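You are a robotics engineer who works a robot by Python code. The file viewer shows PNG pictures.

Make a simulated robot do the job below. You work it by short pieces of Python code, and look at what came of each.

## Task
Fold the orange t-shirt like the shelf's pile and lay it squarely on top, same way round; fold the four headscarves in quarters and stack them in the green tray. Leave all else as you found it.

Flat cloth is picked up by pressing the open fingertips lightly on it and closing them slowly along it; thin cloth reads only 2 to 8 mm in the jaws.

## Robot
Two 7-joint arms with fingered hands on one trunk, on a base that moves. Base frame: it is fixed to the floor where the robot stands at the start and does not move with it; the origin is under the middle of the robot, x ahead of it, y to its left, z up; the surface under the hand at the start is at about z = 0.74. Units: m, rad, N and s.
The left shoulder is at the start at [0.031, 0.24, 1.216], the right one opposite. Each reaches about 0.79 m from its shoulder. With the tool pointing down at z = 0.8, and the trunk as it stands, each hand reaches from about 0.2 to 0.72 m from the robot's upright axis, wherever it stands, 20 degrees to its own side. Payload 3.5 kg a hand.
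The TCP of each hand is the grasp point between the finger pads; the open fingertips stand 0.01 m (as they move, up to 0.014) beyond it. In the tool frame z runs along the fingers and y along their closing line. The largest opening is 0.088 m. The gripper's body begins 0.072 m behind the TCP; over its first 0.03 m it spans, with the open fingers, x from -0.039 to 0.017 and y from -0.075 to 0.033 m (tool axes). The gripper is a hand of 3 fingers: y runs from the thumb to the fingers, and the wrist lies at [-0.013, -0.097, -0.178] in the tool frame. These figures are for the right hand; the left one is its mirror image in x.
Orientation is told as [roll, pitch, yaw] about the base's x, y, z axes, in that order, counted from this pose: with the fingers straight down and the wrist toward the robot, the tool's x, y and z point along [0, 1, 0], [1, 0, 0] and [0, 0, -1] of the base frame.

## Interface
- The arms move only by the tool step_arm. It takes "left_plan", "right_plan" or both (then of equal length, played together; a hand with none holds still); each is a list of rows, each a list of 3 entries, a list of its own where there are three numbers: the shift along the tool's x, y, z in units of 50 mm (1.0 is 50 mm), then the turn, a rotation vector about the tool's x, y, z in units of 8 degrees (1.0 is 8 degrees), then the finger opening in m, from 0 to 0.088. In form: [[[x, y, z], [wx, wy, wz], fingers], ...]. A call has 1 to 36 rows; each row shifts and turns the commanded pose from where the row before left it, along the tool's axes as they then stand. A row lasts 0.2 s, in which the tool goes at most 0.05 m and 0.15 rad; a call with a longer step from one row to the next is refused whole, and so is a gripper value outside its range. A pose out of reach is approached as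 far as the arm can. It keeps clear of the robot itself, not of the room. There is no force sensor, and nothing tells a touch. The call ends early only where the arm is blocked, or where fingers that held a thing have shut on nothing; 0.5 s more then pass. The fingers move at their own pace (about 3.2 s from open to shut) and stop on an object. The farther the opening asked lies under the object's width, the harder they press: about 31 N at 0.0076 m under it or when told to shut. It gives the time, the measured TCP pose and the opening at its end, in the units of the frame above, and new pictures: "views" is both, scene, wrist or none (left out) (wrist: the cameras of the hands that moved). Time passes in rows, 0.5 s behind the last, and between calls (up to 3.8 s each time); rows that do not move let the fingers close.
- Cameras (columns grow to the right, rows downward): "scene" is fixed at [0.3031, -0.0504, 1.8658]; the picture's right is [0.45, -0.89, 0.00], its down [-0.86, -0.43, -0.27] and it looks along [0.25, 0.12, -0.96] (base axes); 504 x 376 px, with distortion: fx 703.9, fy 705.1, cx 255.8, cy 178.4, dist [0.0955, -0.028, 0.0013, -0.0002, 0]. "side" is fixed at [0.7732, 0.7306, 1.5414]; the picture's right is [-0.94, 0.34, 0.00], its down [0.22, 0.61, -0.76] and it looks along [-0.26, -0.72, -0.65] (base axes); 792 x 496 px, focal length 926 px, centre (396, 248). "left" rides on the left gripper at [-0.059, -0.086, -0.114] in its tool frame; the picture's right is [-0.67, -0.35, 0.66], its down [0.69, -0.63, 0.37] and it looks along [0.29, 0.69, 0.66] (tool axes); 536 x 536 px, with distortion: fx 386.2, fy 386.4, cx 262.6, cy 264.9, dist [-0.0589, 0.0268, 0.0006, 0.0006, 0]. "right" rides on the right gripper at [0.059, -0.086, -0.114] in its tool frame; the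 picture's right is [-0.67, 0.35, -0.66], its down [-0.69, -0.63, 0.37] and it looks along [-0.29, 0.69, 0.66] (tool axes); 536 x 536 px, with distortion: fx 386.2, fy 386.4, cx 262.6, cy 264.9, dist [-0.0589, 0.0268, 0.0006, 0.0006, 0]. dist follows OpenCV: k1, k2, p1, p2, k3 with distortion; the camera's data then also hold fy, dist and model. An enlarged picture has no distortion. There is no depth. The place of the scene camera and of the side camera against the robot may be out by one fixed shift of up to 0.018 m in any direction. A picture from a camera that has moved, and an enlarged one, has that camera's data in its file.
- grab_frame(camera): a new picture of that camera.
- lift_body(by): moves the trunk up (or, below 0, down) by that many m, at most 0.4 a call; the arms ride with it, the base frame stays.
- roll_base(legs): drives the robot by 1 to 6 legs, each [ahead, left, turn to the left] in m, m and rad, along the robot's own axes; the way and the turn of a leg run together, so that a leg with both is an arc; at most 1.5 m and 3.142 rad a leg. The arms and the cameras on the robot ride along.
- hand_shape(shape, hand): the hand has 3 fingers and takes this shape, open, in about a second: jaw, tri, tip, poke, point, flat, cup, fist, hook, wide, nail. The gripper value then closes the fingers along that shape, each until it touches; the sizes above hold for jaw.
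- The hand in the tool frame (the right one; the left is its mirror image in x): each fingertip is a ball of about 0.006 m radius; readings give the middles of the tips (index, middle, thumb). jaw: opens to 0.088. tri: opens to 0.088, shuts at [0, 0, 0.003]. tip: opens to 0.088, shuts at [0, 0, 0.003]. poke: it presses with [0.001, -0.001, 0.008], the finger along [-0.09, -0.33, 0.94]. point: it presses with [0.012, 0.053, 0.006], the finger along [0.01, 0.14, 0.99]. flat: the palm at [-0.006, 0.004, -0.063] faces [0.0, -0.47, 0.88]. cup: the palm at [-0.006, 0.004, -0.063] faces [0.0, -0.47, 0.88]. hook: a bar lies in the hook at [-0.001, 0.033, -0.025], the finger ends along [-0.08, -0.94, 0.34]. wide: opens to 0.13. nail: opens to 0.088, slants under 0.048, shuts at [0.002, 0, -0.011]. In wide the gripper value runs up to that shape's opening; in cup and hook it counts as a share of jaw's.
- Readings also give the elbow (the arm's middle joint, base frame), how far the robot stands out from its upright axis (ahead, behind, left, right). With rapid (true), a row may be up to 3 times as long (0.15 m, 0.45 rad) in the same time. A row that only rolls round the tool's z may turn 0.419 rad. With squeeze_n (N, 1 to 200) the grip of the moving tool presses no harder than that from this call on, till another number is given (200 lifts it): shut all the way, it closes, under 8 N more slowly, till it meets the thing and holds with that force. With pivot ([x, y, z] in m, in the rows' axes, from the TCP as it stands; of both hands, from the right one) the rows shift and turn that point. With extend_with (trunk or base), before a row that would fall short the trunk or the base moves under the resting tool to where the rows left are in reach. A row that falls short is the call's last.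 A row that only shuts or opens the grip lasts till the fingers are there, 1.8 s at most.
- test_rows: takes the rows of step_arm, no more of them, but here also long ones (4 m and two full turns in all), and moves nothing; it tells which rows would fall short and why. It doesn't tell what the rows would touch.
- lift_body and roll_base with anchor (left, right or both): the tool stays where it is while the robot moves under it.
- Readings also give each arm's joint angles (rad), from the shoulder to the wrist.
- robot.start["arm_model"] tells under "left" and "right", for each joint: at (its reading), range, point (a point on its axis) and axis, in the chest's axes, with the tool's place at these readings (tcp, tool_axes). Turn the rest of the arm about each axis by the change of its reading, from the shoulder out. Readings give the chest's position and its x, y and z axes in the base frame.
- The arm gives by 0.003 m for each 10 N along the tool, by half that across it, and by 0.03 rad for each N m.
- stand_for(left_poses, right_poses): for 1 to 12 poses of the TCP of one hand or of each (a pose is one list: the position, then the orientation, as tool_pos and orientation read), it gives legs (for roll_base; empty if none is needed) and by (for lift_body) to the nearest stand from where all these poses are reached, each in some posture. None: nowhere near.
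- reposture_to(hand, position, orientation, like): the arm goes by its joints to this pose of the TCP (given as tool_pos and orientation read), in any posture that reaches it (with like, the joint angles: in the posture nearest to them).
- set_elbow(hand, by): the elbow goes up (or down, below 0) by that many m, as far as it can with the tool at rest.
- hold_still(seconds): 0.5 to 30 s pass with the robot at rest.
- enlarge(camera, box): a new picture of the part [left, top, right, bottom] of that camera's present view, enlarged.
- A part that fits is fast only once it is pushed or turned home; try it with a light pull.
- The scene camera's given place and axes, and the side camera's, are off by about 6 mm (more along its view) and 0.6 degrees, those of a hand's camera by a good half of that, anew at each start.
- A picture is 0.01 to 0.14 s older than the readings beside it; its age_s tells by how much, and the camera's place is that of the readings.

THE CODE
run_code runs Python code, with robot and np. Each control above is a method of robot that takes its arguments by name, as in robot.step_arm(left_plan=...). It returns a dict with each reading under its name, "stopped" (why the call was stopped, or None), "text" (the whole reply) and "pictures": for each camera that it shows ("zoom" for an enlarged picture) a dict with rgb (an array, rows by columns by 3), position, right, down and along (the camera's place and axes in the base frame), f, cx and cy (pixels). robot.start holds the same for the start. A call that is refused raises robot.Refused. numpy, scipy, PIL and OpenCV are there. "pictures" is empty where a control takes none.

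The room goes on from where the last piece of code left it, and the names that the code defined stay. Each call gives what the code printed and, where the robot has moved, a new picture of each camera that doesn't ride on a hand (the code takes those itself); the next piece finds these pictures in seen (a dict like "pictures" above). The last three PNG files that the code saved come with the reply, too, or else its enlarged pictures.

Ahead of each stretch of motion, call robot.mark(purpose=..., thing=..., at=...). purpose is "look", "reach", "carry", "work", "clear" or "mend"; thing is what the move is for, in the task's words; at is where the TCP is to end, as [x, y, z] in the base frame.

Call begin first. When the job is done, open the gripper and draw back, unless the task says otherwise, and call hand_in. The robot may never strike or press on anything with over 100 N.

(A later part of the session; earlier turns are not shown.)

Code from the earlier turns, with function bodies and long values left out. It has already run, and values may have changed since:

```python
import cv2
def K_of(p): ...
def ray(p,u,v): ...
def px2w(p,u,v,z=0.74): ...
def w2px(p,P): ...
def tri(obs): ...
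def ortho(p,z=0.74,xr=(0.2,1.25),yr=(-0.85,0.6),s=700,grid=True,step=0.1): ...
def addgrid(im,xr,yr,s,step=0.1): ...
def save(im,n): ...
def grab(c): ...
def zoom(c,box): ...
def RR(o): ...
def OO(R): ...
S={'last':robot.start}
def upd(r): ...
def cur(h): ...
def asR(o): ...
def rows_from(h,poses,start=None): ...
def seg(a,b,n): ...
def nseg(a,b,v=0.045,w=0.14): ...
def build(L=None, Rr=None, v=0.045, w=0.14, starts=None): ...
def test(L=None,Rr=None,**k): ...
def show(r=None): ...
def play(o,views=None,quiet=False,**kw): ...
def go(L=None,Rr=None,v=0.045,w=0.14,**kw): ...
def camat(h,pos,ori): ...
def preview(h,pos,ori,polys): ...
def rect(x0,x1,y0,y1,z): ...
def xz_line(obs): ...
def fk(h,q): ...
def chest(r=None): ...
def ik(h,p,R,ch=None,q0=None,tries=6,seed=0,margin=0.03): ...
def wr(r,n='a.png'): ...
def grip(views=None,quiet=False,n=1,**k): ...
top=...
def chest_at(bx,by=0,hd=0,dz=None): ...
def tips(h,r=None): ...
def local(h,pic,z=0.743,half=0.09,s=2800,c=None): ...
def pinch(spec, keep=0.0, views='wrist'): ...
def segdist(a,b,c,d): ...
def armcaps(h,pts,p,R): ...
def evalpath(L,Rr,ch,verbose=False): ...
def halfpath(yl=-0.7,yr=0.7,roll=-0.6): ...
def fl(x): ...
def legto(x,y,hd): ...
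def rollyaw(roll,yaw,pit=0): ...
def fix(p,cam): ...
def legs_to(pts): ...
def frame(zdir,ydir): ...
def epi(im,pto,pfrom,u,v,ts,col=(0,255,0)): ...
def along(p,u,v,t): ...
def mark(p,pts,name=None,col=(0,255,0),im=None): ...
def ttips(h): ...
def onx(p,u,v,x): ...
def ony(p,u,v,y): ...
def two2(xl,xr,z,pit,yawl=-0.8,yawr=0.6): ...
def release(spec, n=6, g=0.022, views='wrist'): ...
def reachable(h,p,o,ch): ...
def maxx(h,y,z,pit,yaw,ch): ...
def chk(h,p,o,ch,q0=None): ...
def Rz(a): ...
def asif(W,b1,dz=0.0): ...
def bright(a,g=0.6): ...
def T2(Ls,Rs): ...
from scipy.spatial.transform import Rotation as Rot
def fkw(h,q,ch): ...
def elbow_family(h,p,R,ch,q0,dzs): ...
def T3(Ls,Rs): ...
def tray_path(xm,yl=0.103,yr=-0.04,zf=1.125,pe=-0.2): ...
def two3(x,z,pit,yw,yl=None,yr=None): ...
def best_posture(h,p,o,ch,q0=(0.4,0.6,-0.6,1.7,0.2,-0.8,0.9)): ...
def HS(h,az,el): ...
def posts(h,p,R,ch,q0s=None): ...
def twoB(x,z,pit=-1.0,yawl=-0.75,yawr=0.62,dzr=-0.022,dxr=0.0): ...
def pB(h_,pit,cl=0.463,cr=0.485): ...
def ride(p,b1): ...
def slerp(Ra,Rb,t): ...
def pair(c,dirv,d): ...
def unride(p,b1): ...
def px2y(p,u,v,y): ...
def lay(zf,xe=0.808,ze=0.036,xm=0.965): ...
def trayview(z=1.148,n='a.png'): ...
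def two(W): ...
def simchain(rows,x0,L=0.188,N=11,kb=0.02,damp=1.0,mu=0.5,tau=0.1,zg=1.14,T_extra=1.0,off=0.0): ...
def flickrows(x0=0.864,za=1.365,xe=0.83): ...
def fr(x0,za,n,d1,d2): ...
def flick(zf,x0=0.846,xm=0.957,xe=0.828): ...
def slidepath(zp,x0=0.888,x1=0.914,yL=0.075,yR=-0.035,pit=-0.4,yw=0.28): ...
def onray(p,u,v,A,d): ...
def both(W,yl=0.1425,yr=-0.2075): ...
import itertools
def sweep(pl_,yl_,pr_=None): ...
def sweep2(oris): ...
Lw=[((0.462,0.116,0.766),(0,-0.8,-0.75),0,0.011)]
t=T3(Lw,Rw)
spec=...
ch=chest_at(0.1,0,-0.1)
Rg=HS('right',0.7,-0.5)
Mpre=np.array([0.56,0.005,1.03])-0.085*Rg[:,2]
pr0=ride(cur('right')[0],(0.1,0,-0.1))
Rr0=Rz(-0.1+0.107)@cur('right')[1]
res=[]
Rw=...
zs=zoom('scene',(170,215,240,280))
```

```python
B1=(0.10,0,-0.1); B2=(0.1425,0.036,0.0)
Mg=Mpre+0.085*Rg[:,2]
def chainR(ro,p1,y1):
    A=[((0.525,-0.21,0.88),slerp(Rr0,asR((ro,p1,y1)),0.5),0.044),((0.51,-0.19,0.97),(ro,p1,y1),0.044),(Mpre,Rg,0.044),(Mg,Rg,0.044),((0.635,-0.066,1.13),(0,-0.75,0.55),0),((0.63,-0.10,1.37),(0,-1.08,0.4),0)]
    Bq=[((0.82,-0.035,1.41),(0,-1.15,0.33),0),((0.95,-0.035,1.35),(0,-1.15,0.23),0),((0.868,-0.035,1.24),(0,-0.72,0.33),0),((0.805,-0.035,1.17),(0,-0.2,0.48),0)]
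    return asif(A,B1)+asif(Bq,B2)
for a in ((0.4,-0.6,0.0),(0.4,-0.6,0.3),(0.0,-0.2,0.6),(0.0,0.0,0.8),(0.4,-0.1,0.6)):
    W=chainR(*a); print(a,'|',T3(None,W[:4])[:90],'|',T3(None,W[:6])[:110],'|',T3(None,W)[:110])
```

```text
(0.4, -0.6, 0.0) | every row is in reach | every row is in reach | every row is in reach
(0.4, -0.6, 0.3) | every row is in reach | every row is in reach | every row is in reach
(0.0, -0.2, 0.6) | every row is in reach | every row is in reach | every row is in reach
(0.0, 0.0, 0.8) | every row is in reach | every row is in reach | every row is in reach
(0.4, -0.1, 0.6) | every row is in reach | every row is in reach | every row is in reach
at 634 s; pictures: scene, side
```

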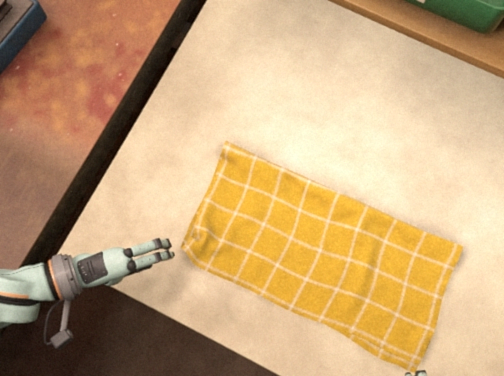

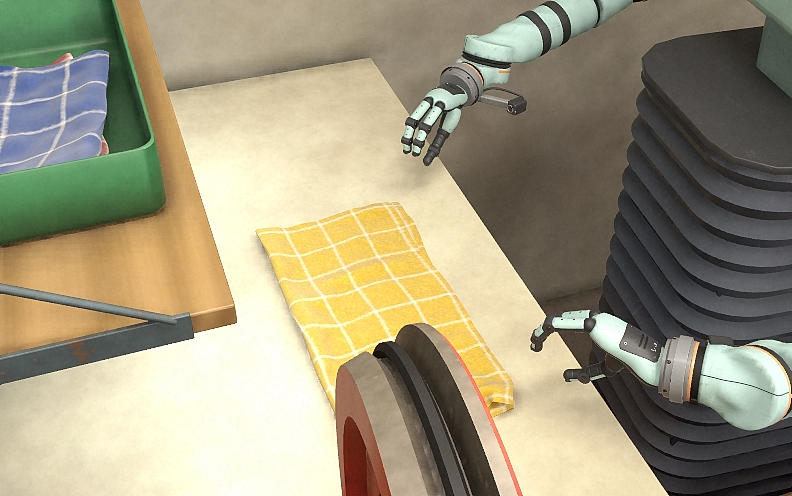

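```python
robot.mark(purpose='reach',thing='yellow headscarf (middle of its folded edge)',at=[0.606,-0.045,0.749])
r=upd(robot.roll_base(legs=[legto(0.094,0.0,-0.1)])); show(r)
Lw=[((0.585,0.01,0.81),(0,-0.15,-1.35),0.042),((0.606,-0.045,0.772),(0,0,-1.5),0.042)]
t=T3(Lw+[((0.606,-0.045,0.749),(0,0,-1.5),0.042)],None);print(t)
if t.startswith('every'):
    r=go(Lw,None,views='wrist')
    pl=r['pictures']['left']
    save(pl['rgb'],'a.png'); save(local('left',pl,0.746),'b.png')
    print(tips('left').round(4))
```

```text
t 636.0 stopped None base [0.0913, 0.0014, -0.105] chest [0.0865, 0.0022, 1.2148] travel [-0.29, 0.164]
  left [0.52, 0.2012, 0.8208] [0.009, -0.801, -0.751] w 0.0394 elb [0.162, 0.463, 1.013] q [-0.073, 0.897, -0.525, 1.731, 0.084, 0.391, 0.379]
  right [0.5182, -0.208, 0.8204] [-0.002, -0.796, 0.63] w 0.0381 elb [0.094, -0.389, 0.949] q [0.003, 0.545, -0.351, 1.663, 2.236, -0.433, -1.587]
every row is in reach
t 638.4 stopped None base [0.0911, 0.0013, -0.105] chest [0.0873, 0.0005, 1.2148] travel [-0.29, 0.164]
  left [0.6058, -0.0465, 0.7725] [0.0, 0.003, -1.501] w 0.0413 elb [0.459, 0.17, 1.167] q [1.538, 0.23, -2.393, 0.937, 0.326, 0.499, 1.18]
  right [0.5178, -0.2089, 0.8202] [-0.002, -0.796, 0.63] w 0.0381 elb [0.093, -0.389, 0.949] q [0.0, 0.546, -0.351, 1.667, 2.234, -0.431, -1.587]
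[[ 0.6026 -0.0738  0.77  ]
 [ 0.6162 -0.0723  0.7694]
 [ 0.6044 -0.0202  0.7702]]
at 638 s; pictures: scene, side, a.png, b.png
```

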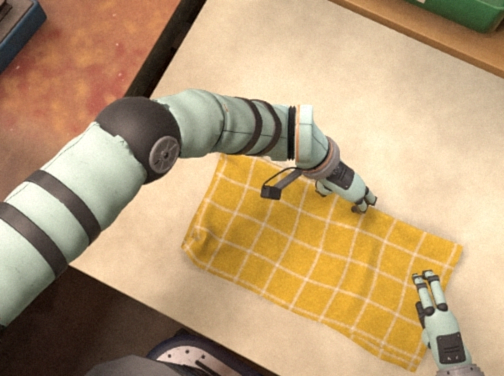

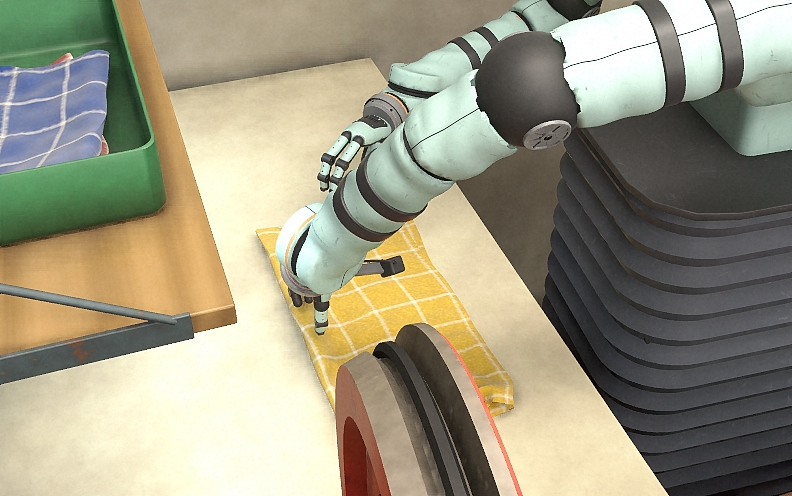

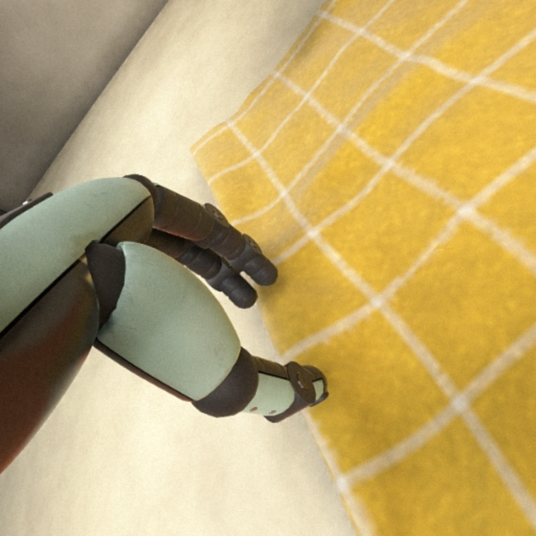

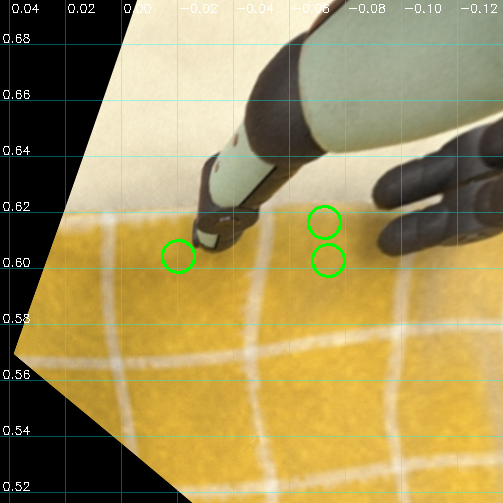

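```python
r=pinch({'left':((0.603,-0.0465,0.749),(0,0,-1.5),0.042)},keep=0.0)
pl=r['pictures']['left']; save(pl['rgb'],'a.png'); print(ttips('left'))
O2=np.array([0.62,0.06,1.135]); Rg=HS('right',0.72,-0.5); Mpre=np.array([0.56,0.005,1.03])-0.095*Rg[:,2]+np.array([0,-0.01,0])
pr0,Rr0,_=cur('right'); om=(0.4,-0.6,0.3)
Lw=[((0.603,-0.044,0.80),(0,-0.03,-1.5),0,0.02),((0.606,-0.03,0.96),(0,-0.15,-1.4),0,0.035),((0.612,0.03,1.10),(0,-0.28,-0.9),0,0.035),(O2,(0,-0.3,0.3),0,0.035)]
Rw=[((0.515,-0.21,0.86),slerp(Rr0,asR(om),0.3),0.04),((0.505,-0.20,0.95),om,0.044),((0.495,-0.15,1.02),slerp(asR(om),Rg,0.5),0.044),(Mpre,Rg,0.044)]
print(T3(Lw,Rw)); _=evalpath(Lw,Rw,chest(),True)
```

```text
t 643.7 stopped None base [0.0911, 0.0013, -0.105] chest [0.0865, 0.0006, 1.2148] travel [-0.29, 0.164]
  left [0.6037, -0.0465, 0.7512] [0.005, -0.002, -1.501] w 0.0 elb [0.453, 0.173, 1.141] q [1.454, 0.215, -2.337, 0.85, 0.209, 0.506, 1.218]
  right [0.5177, -0.2091, 0.8203] [0.0, -0.796, 0.628] w 0.0381 elb [0.094, -0.389, 0.949] q [0.002, 0.545, -0.349, 1.665, 2.236, -0.433, -1.587]
[[-0.0051  0.0024  0.0029]
 [ 0.009   0.0006  0.0027]
 [ 0.0011 -0.01    0.002 ]]
every row is in reach
(np.float64(0.0), np.float64(0.0), np.float64(0.139)) [0.47 0.19 1.19] [ 0.11 -0.44  0.99] [ 1.57  0.33 -2.3   1.07  0.24  0.45  1.22] [ 0.07  0.78 -0.51  1.83  2.16 -0.18 -1.33]
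(np.float64(0.0), np.float64(0.0), np.float64(0.148)) [0.46 0.26 1.31] [ 0.18 -0.52  1.13] [ 1.9   0.66 -2.24  1.53  0.34  0.34  1.29] [ 0.53  1.29 -1.02  2.16  2.39  0.32 -1.09]
(np.float64(0.0), np.float64(0.0), np.float64(0.179)) [0.39 0.34 1.4 ] [ 0.22 -0.5   1.11] [ 2.2   1.05 -2.24  1.96  0.67 -0.15  1.55] [ 0.64  1.15 -1.06  2.47  2.53  1.17 -1.22]
(np.float64(0.0), np.float64(0.0), np.float64(0.079)) [0.39 0.25 1.44] [ 0.32 -0.35  1.02] [ 2.35  0.75 -2.13  1.98  1.6  -1.45  2.57] [ 0.81  0.49 -1.    2.45  2.05  2.36 -1.64]
at 644 s; pictures: scene, side, a.png
```

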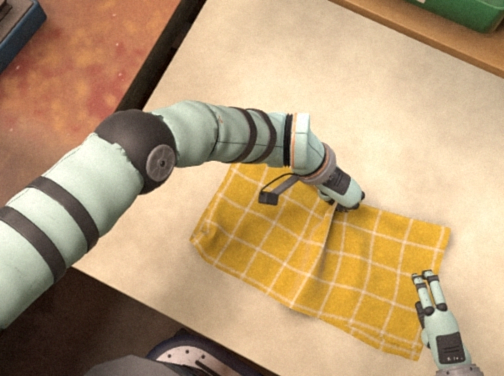

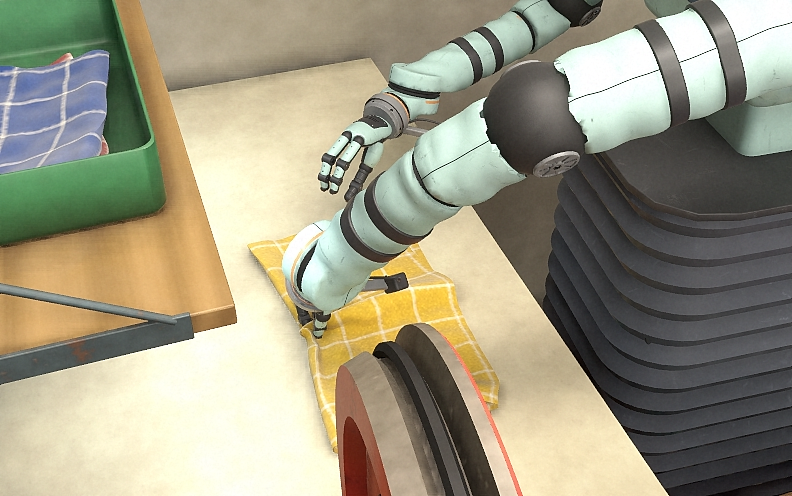

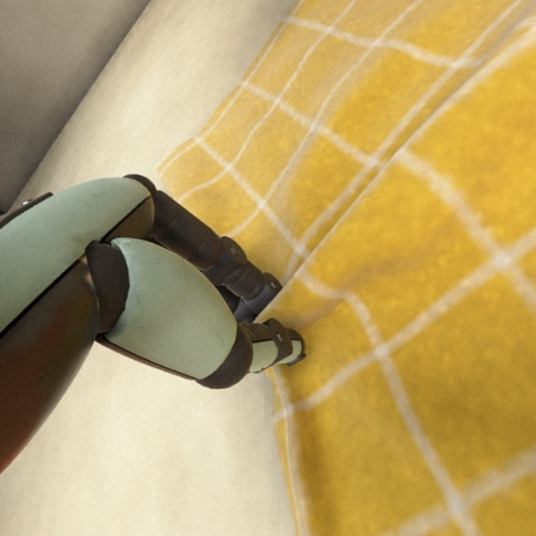

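```python
Rg=HS('right',0.85,-0.42); Mpre=np.array([0.512,-0.066,1.06])
Rw=[((0.515,-0.21,0.86),slerp(Rr0,asR(om),0.3),0.04),((0.505,-0.20,0.95),om,0.044),((0.495,-0.16,1.02),slerp(asR(om),Rg,0.5),0.044),(Mpre,Rg,0.044)]
Lw[-1]=(O2,(0,-0.3,0.1),0,0.035)
t=T3(Lw,Rw);print(t)
if t.startswith('every'):
    robot.mark(purpose='work',thing='yellow headscarf (second fold)',at=[0.62,0.06,1.135])
    r=go(Lw,Rw,w=0.11)
```

```text
every row is in reach
t 649.0 stopped None base [0.0911, 0.0013, -0.105] chest [0.0879, 0.0012, 1.2144] travel [-0.29, 0.164]
  left [0.6211, 0.0615, 1.1325] [0.004, -0.297, 0.098] w 0.0 elb [0.384, 0.275, 1.445] q [2.381, 0.833, -2.18, 2.061, 1.395, -1.246, 2.431]
  right [0.5125, -0.0655, 1.0597] [1.147, -0.002, -0.717] w 0.0427 elb [0.287, -0.392, 1.019] q [0.7, 0.623, -0.963, 2.429, 2.368, 1.834, -1.319]
at 649 s; pictures: scene, side
```

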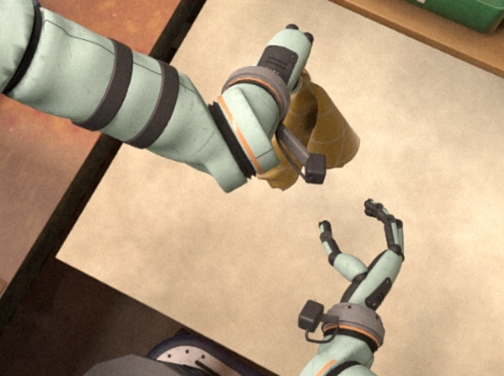

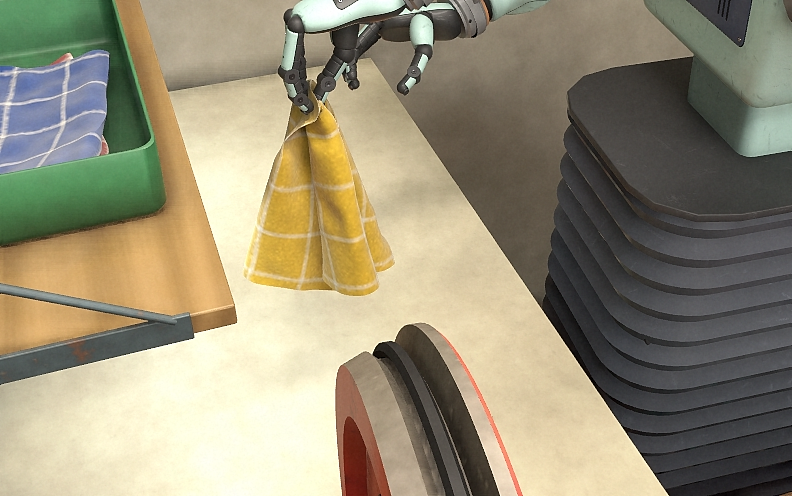

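```python
zs=zoom('scene',(240,60,420,260)); zd=zoom('side',(240,30,500,360)); pr=grab('right'); pl=grab('left')
save(zs['rgb'],'a.png'); save(zd['rgb'],'b.png'); save(np.hstack([bright(pr['rgb'],0.8),pl['rgb']]),'c.png')
Zs=fix(zs,'scene');Zd=fix(zd,'side')
print(w2px(Zs,tips('right')).round(0), w2px(Zd,tips('right')).round(0))
```

```text
[[314. 269.]
 [313. 281.]
 [232. 307.]] [[373.  67.]
 [376.  81.]
 [451.  86.]]
at 651 s; pictures: a.png, b.png, c.png
```

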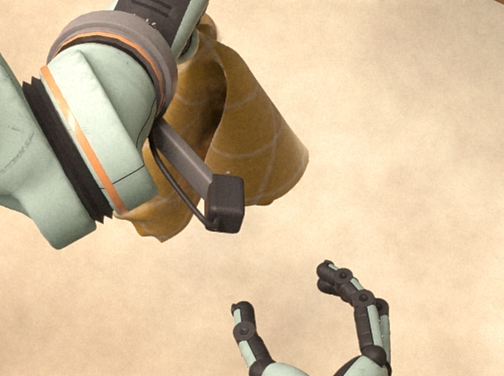

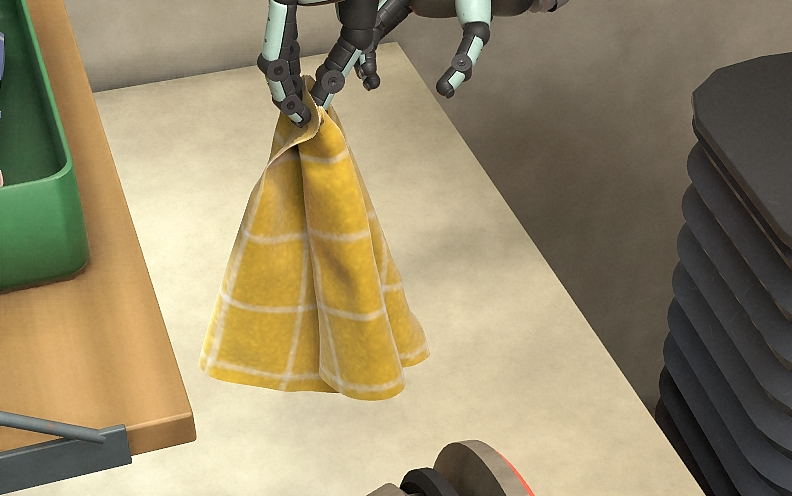

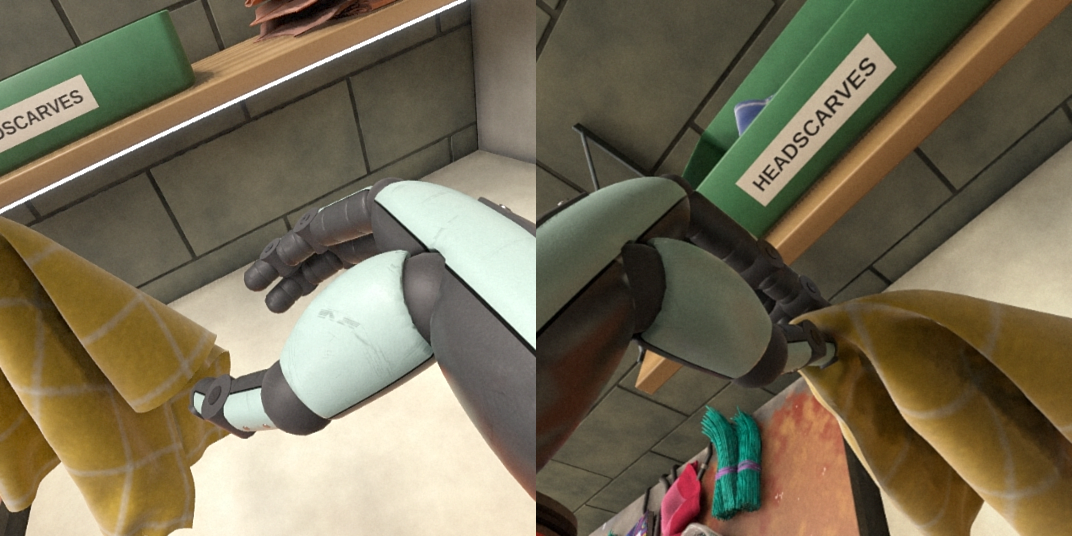

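```python
zr=zoom('right',(0,190,280,470)); zl=zoom('left',(250,250,536,536)); zs2=zoom('scene',(280,60,380,190)); Zs2=fix(zs2,'scene')
def enh(a):
    a=a.astype(np.float32); b=a[...,2]; m=cv2.GaussianBlur(a.mean(2),(0,0),15)+10
    return np.clip(a/m[...,None]*130*np.array([0.9,0.95,1.6]),0,255).astype(np.uint8)
save(enh(zr['rgb']),'a.png'); save(enh(zl['rgb']),'b.png'); save(enh(zs2['rgb']),'c.png')
```

```text
at 651 s; pictures: a.png, b.png, c.png
```

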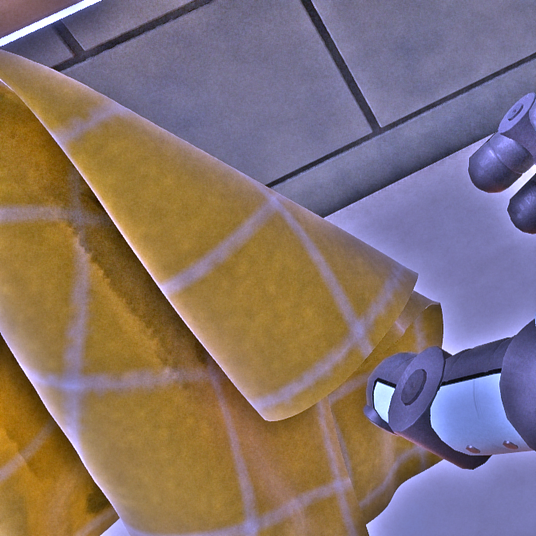

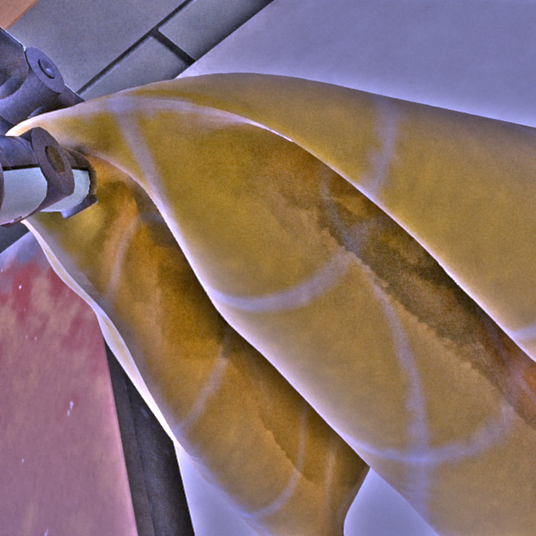

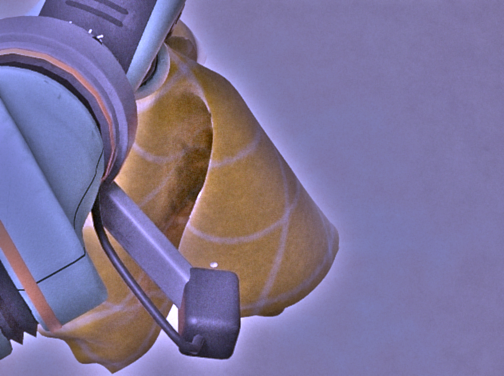

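```python
sx,sy=-8*2.89,-1*2.89
pts={}
for nm,a,b in (('next s.15',(275,200),(286,221)),('next s.2',(362,345),(264,303)),('edge s.15',(165,288),(186,232)),('edge s.10',(57,138),(212,167)),('right hem',(417,275),(338,245))):
    P,e=tri([(zr,*a),(Zs2,b[0]+sx,b[1]+sy)]);print(nm,P.round(3),e.round(4));pts[nm]=P
for nm,a,b in (('edge s.10',(57,138),(372,197)),('edge s.15',(165,288),(515,338)),('body s.10',(78,215),(352,250)),('body s.15a',(72,382),(420,457)),('body s.15b',(208,375),(510,410))):
    P,e=tri([(zr,*a),(zl,*b)]);print(nm,P.round(3),e.round(4));pts[nm+'w']=P
print(onray(zr,268,418,pts['edge s.15w'],0.057), np.linalg.norm(pts['edge s.15w']-pts['next s.15']))
```

```text
next s.15 [ 0.603 -0.015  1.049] [0.0014 0.0014]
next s.2 [ 0.582 -0.018  0.997] [0.0002 0.0002]
edge s.15 [0.579 0.019 1.052] [0.0024 0.0024]
edge s.10 [0.591 0.019 1.101] [0.0009 0.0009]
right hem [ 0.63  -0.038  0.974] [0.0018 0.0018]
edge s.10 [0.592 0.016 1.101] [0.0017 0.0017]
edge s.15 [0.585 0.018 1.05 ] [0.0016 0.0016]
body s.10 [0.603 0.031 1.075] [0.0016 0.0016]
body s.15a [0.576 0.05  1.041] [0.0025 0.0025]
body s.15b [0.592 0.032 1.008] [0.0012 0.0012]
[array([ 0.535, -0.002,  1.032]), array([0.576, 0.018, 0.994])] 0.037371269428538405
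at 651 s; pictures: none, as the robot has not moved
```

```python
def ridgeR(yaw,dn,tilt=0.0):
    y=np.array([np.cos(yaw),np.sin(yaw),0]);h=np.array([np.sin(yaw),-np.cos(yaw),0]);ez=np.array([0,0,1.0])
    z=-h*np.sin(dn)-ez*np.cos(dn);R=frame(z,y)
    return R@Rot.from_rotvec([tilt,0,0]).as_matrix()
O3=np.array([0.63,0.09,1.15])
for yaw,dn in ((-0.6,0.85),(-0.8,0.85),(-0.6,0.6),(-0.9,1.0),(-1.1,0.9)):
    R=ridgeR(yaw,dn);q=np.array(S['last']['left_joint angles'])
    for w in build([(O3,R,0)],None)['left']: e,q,P=ik('left',w[0],w[1],chest(),q,tries=1)
    print(yaw,dn,T3([(O3,R,0)],None)[:100],round(e,3),q.round(2),(O3+R@[-0.059,-0.086,-0.114]).round(3))
print(ridgeR(-0.6,0.85,0.2)[:,1])
```

```text
-0.6 0.85 every row is in reach 0.0 [ 2.45  0.73 -2.25  2.    1.44 -1.27  1.46] [0.489 0.036 1.181]
-0.8 0.85 every row is in reach 0.0 [ 2.45  0.83 -2.27  2.09  1.21 -1.11  1.36] [0.481 0.065 1.181]
-0.6 0.6 every row is in reach 0.0 [ 2.41  0.87 -2.2   1.97  1.5  -1.08  1.3 ] [0.495 0.045 1.211]
-0.9 1.0 every row is in reach 0.0 [ 2.46  0.79 -2.33  2.16  1.02 -1.17  1.44] [0.476 0.078 1.162]
-1.1 0.9 every row is in reach 0.0 [ 2.46  0.96 -2.35  2.18  0.81 -0.86  1.25] [0.479 0.11  1.175]
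[ 0.8932 -0.4302 -0.1311]
at 651 s; pictures: scene, side
```

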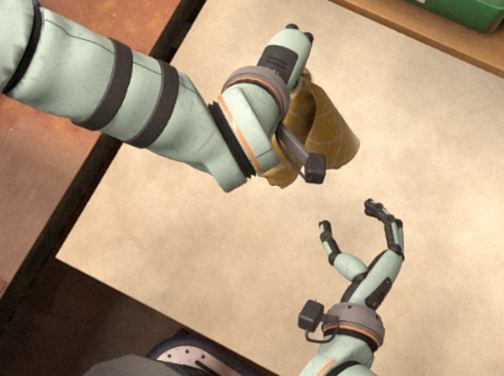

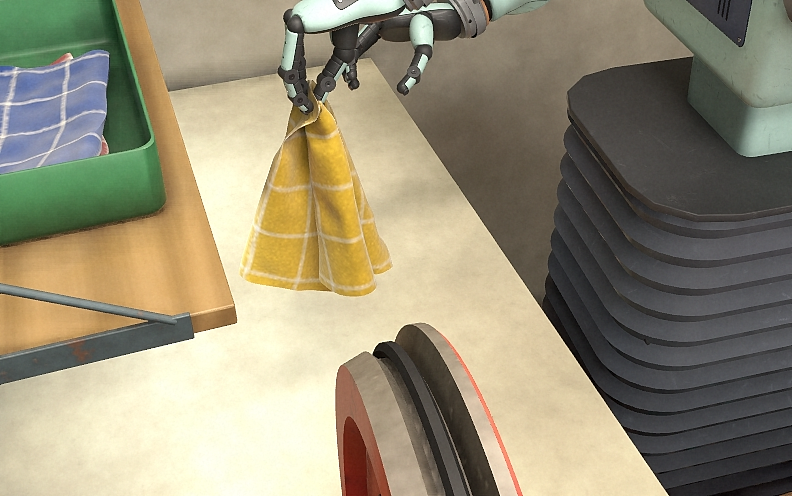

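```python
RL=ridgeR(-0.65,0.95,0.1)
Lw=[(O3,RL,0)];t=T3(Lw,None);print(t,evalpath(Lw,[cur('right')],chest()))
if t.startswith('every'):
    robot.mark(purpose='work',thing='yellow headscarf (swing the crease out)',at=[float(x) for x in O3])
    r=go(Lw,None,w=0.13)
```

```text
every row is in reach [(np.float64(0.0), np.float64(0.0), np.float64(0.087))]
t 652.9 stopped None base [0.0911, 0.0013, -0.105] chest [0.0877, 0.0009, 1.2145] travel [-0.29, 0.164]
  left [0.6302, 0.0895, 1.1496] [0.948, 0.063, -0.565] w 0.0 elb [0.381, 0.221, 1.455] q [2.438, 0.656, -2.241, 1.958, 1.532, -1.372, 1.417]
  right [0.5123, -0.0659, 1.0597] [1.147, -0.002, -0.716] w 0.0427 elb [0.286, -0.393, 1.02] q [0.7, 0.623, -0.963, 2.429, 2.368, 1.833, -1.318]
at 653 s; pictures: scene, side
```

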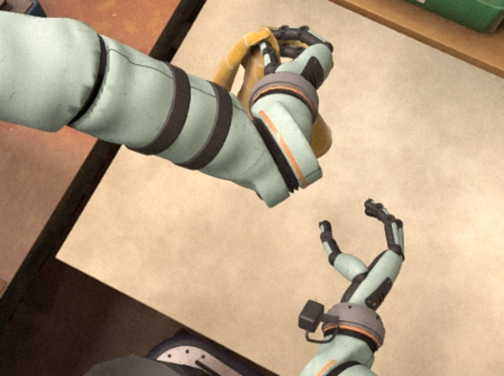

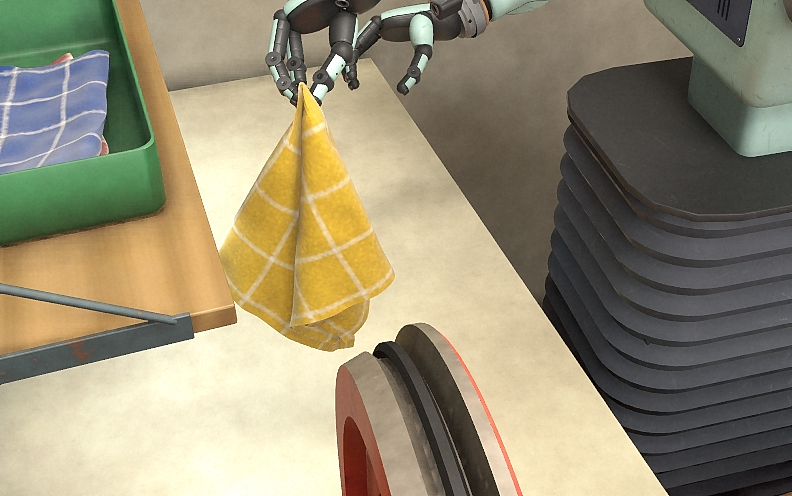

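```python
zs=zoom('scene',(220,30,400,230)); zd=zoom('side',(220,30,480,360)); pr=grab('right'); pl=grab('left')
save(zs['rgb'],'a.png'); save(zd['rgb'],'b.png'); save(np.hstack([enh(pr['rgb']),enh(pl['rgb'])]),'c.png')
Zs=fix(zs,'scene');Zd=fix(zd,'side')
```

```text
at 655 s; pictures: a.png, b.png, c.png
```

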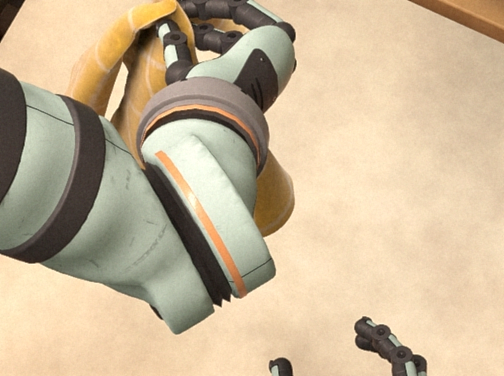

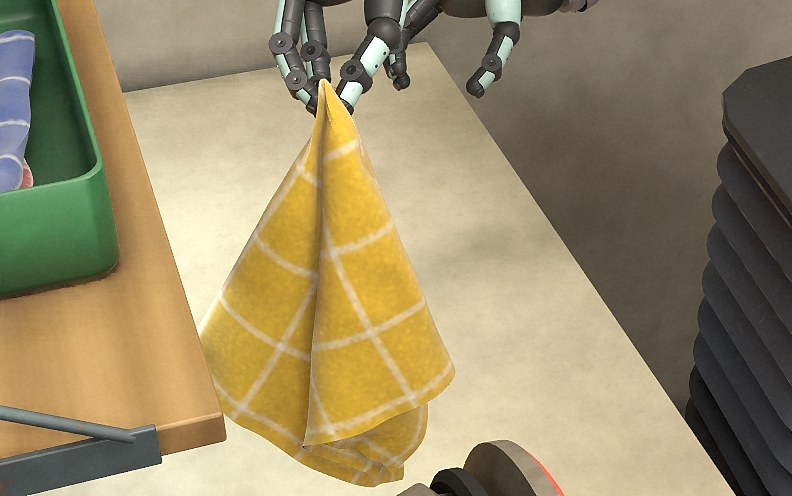

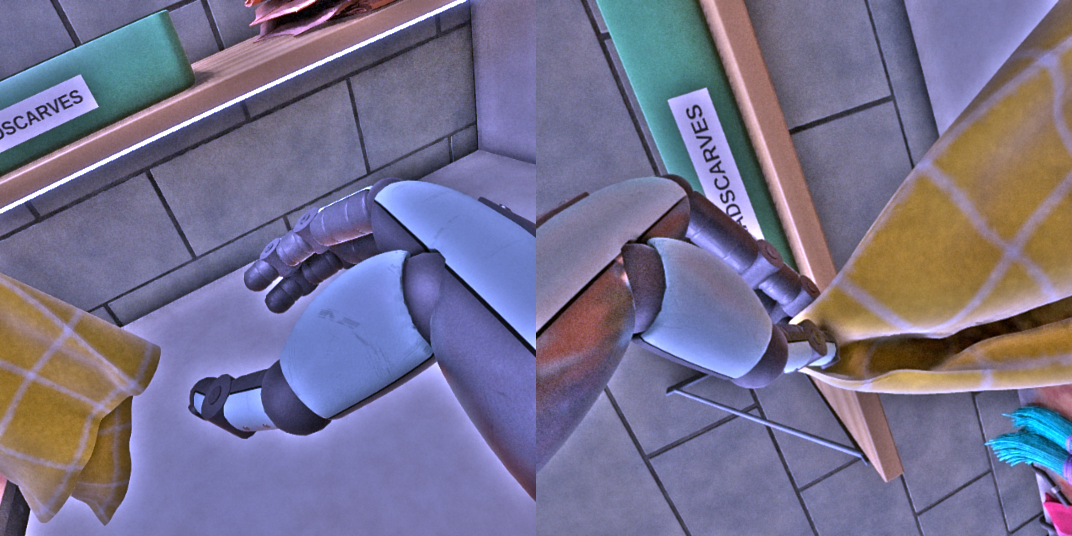

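```python
zr=zoom('right',(0,250,220,470)); zl=zoom('left',(250,0,536,350)); zs2=zoom('scene',(290,100,360,170)); Zs2=fix(zs2,'scene')
save(enh(zr['rgb']),'a.png'); save(enh(zl['rgb']),'b.png'); save(enh(zs2['rgb']),'c.png')
```

```text
at 655 s; pictures: a.png, b.png, c.png
```

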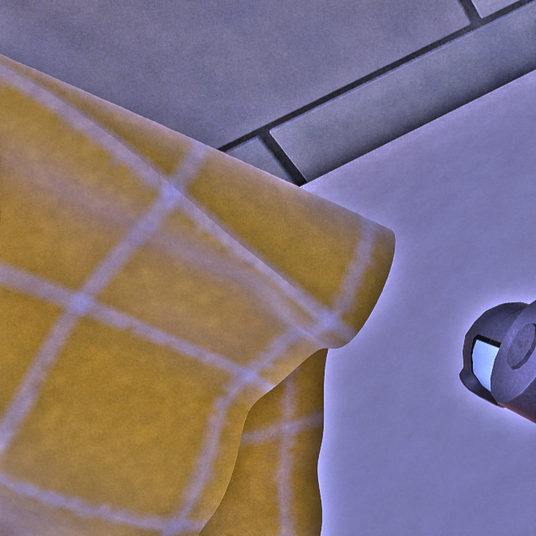

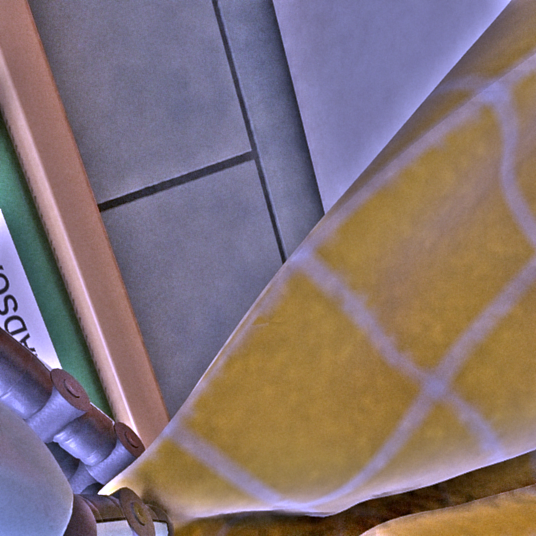

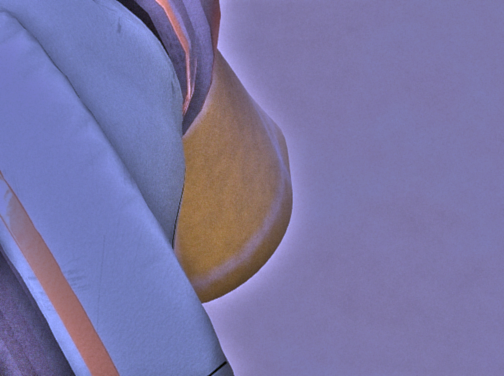

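```python
C15,e=tri([(zr,170,195),(zl,492,95)]);print('centre s.15',C15.round(3),e.round(4))
N15=onray(zr,80,303,C15,0.048);print('near next s.15',N15,w2px(zl,N15).round(0))
C2=onray(zr,330,322,C15,0.05);print('centre s.2',C2,w2px(Zs2,C2).round(0)+[43,5])
print('near next s.2',onray(zr,243,377,C2[1],0.046))
print('C10',onray(zl,298,256,C15,0.05),'N10',onray(zl,437,388,N15[1],0.05))
for uv in ((200,300),(250,277),(285,230),(290,170),(275,122),(235,75)): print(uv,px2w(Zs2,uv[0]-43,uv[1]-5,1.0).round(3))
print('silhouette',[along(zr,393,235,t).round(3) for t in (0.24,0.26,0.28)])
```

```text
centre s.15 [0.587 0.023 1.059] [0.0002 0.0002]
near next s.15 [array([0.541, 0.025, 1.072]), array([0.599, 0.063, 1.036])] [[-10000. -10000.]
 [   552.    262.]]
centre s.2 [array([ 0.551, -0.002,  1.033]), array([0.579, 0.01 , 1.011])] [[193. 386.]
 [192. 290.]]
near next s.2 [array([0.542, 0.015, 1.038]), array([0.599, 0.047, 0.992])]
C10 [array([0.592, 0.039, 1.106]), array([0.625, 0.042, 1.085])] N10 [array([0.59 , 0.076, 1.084]), array([0.635, 0.097, 1.044])]
(200, 300) [0.581 0.008 1.   ]
(250, 277) [ 0.592 -0.     1.   ]
(285, 230) [ 0.606 -0.003  1.   ]
(290, 170) [0.621 0.003 1.   ]
(275, 122) [0.63  0.011 1.   ]
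(235, 75) [0.637 0.025 1.   ]
silhouette [array([ 0.584, -0.013,  1.022]), array([ 0.6  , -0.009,  1.011]), array([ 0.616, -0.004,  0.999])]
at 655 s; pictures: none, as the robot has not moved
```

```python
Mc=np.array([0.583,0.0165,1.035])
for az in (0.25,0.35,0.45,0.55):
    for el in (-0.25,-0.05):
        Rg=HS('right',az,el);Mg=Mc+0.018*Rg[:,2]
        W=[(Mg-0.05*Rg[:,2],Rg,0.044),(Mg,Rg,0.044)]
        q=np.array(S['last']['right_joint angles'])
        for w in build(None,W)['right']: e,q,P=ik('right',w[0],w[1],chest(),q,tries=1)
        print(az,el,T3(None,W)[:120],q.round(2),P[3].round(2),evalpath([cur('left')]*2,W,chest()))
```

```text
0.25 -0.25 every row is in reach [ 0.89 -0.   -1.1   1.59  1.61  2.32 -1.22] [ 0.33 -0.2   1.01] [(np.float64(0.0), np.float64(0.0), np.float64(0.029)), (np.float64(0.0), np.float64(0.0), np.float64(0.027))]
0.25 -0.05 every row is in reach [ 0.8  -0.03 -1.09  1.53  1.49  2.11 -0.97] [ 0.31 -0.2   0.99] [(np.float64(0.0), np.float64(0.0), np.float64(0.054)), (np.float64(0.0), np.float64(0.0), np.float64(0.04))]
0.35 -0.25 every row is in reach [ 0.88  0.06 -1.11  1.67  1.72  2.19 -1.16] [ 0.33 -0.22  1.01] [(np.float64(0.0), np.float64(0.0), np.float64(0.026)), (np.float64(0.0), np.float64(0.0), np.float64(0.021))]
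0.35 -0.05 every row is in reach [ 0.78  0.03 -1.1   1.61  1.6   1.99 -0.91] [ 0.31 -0.22  0.99] [(np.float64(0.0), np.float64(0.0), np.float64(0.053)), (np.float64(0.0), np.float64(0.0), np.float64(0.036))]
0.45 -0.25 every row is in reach [ 0.85  0.11 -1.1   1.73  1.83  2.04 -1.11] [ 0.33 -0.24  1.  ] [(np.float64(0.0), np.float64(0.0), np.float64(0.024)), (np.float64(0.0), np.float64(0.0), np.float64(0.016))]
0.45 -0.05 every row is in reach [ 0.76  0.09 -1.1   1.68  1.7   1.85 -0.86] [ 0.31 -0.24  0.98] [(np.float64(0.0), np.float64(0.0), np.float64(0.052)), (np.float64(0.0), np.float64(0.0), np.float64(0.033))]
0.55 -0.25 every row is in reach [ 0.82  0.16 -1.09  1.79  1.94  1.89 -1.06] [ 0.33 -0.25  1.  ] [(np.float64(0.0), np.float64(0.0), np.float64(0.025)), (np.float64(0.0), np.float64(0.0), np.float64(0.013))]
0.55 -0.05 every row is in reach [ 0.74  0.14 -1.09  1.74  1.8   1.71 -0.81] [ 0.31 -0.25  0.98] [(np.float64(0.0), np.float64(0.0), np.float64(0.054)), (np.float64(0.0), np.float64(0.0), np.float64(0.031))]
at 655 s; pictures: scene, side
```

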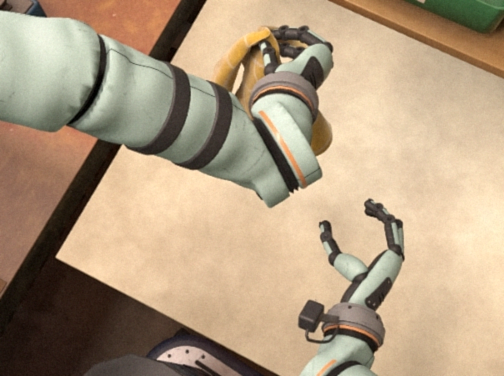

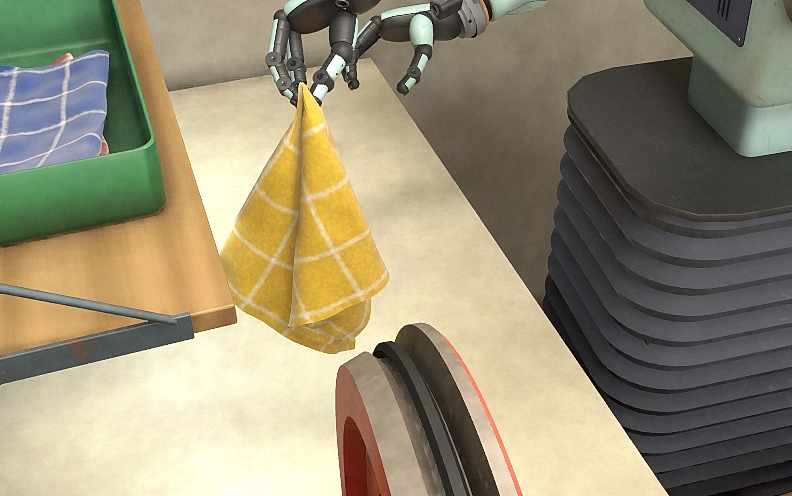

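```python
Rg=HS('right',0.36,-0.05);Mg=Mc+0.021*Rg[:,2]
W=[(Mg-0.06*Rg[:,2],Rg,0.046)]
robot.mark(purpose='reach',thing='yellow headscarf (lower end of the centre line)',at=[float(x) for x in Mg])
r=go(None,W,v=0.025,w=0.11)
```

```text
t 656.4 stopped None base [0.0911, 0.0013, -0.105] chest [0.0877, 0.0024, 1.2145] travel [-0.29, 0.164]
  left [0.6303, 0.0908, 1.1494] [0.946, 0.061, -0.565] w 0.0 elb [0.381, 0.221, 1.455] q [2.438, 0.656, -2.239, 1.958, 1.532, -1.37, 1.419]
  right [0.5466, 0.0044, 1.0373] [1.522, 0.002, -1.218] w 0.0449 elb [0.272, -0.234, 0.959] q [0.618, 0.068, -1.124, 1.84, 1.435, 2.047, -1.07]
at 656 s; pictures: scene, side
```

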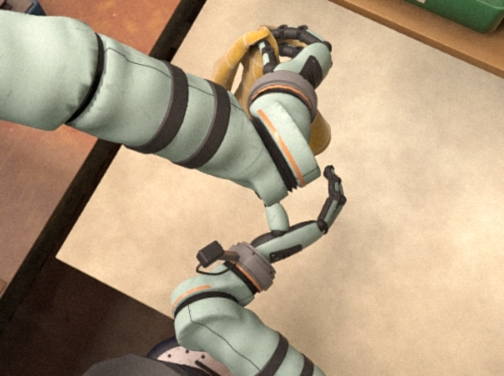

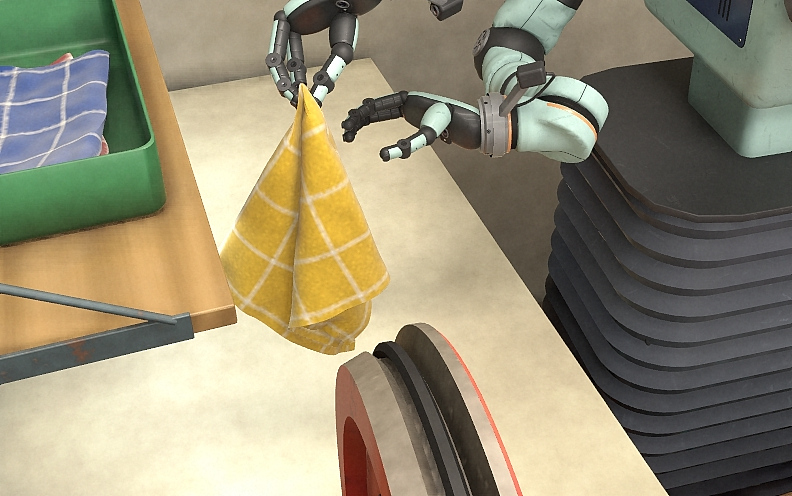

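```python
pr=grab('right'); zl=zoom('left',(250,0,536,350)); zr=zoom('right',(60,200,360,500))
pp=[C15,C2[1],N15[1]]
save(enh(np.array(mark(zr,pp))),'a.png'); save(enh(np.array(mark(zl,pp))),'b.png'); print(w2px(zr,pp).round(0),w2px(zl,pp).round(0))
```

```text
[[166. 230.]
 [334. 309.]
 [110. 410.]] [[   493.     88.]
 [-10000. -10000.]
 [   553.    257.]]
at 656 s; pictures: a.png, b.png
```

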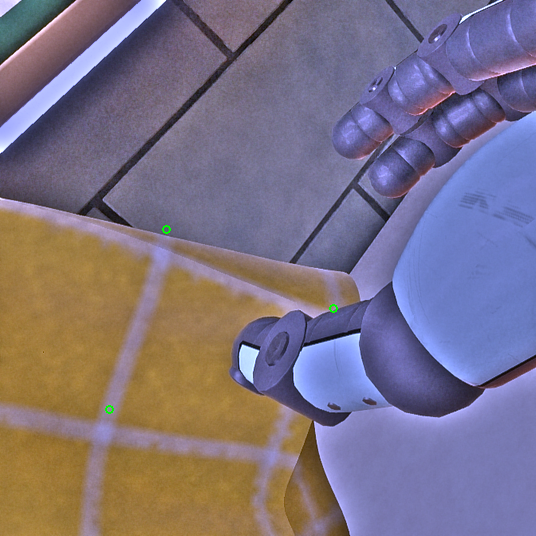

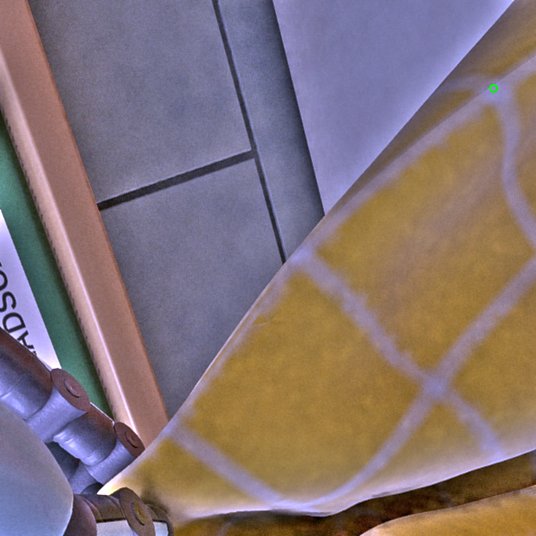

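```python
Pa,e=tri([(zr,162,250),(zl,494,93)]);print(Pa.round(3),e.round(4))
Pn,e=tri([(zr,104,432),(zl,553,257)]);print(Pn.round(3),e.round(4))
d=along(zr,162,250,np.linalg.norm(C15-np.array(zr['position'])))-C15;print(d.round(4))
Mg=Mc+d+0.022*Rg[:,2]+np.array([0,0,0.001]);print(Mg)
w2=(Mg,Rg,0.046);t=T3(None,[w2]);print(t)
if t.startswith('every'):
    ps=seg(cur('right'),w2,5)+[w2]+seg(w2,(Mg,Rg,0.0),9)+[(Mg,Rg,0.0)]*3
    r=play({'right':ps},views='wrist'); print(ttips('right'))
    save(np.hstack([enh(r['pictures']['right']['rgb']),enh(grab('left')['rgb'])]),'a.png')
```

```text
[0.59  0.025 1.055] [0.0016 0.0016]
[0.603 0.066 1.032] [0.002 0.002]
[-0.0001  0.0044 -0.0026]
[0.6035 0.0286 1.0323]
every row is in reach
t 662.6 stopped None base [0.0911, 0.0013, -0.105] chest [0.0879, 0.0019, 1.2145] travel [-0.29, 0.164]
  left [0.6302, 0.0904, 1.1494] [0.946, 0.061, -0.565] w 0.0 elb [0.381, 0.221, 1.455] q [2.438, 0.656, -2.239, 1.96, 1.532, -1.372, 1.419]
  right [0.6035, 0.0283, 1.0326] [1.52, 0.004, -1.21] w 0.0 elb [0.308, -0.213, 0.986] q [0.771, 0.014, -1.087, 1.593, 1.607, 1.946, -0.897]
[[ 0.0049  0.0025  0.0032]
 [-0.0103  0.0013  0.0048]
 [-0.0005 -0.0091  0.0024]]
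at 663 s; pictures: scene, side, a.png
```

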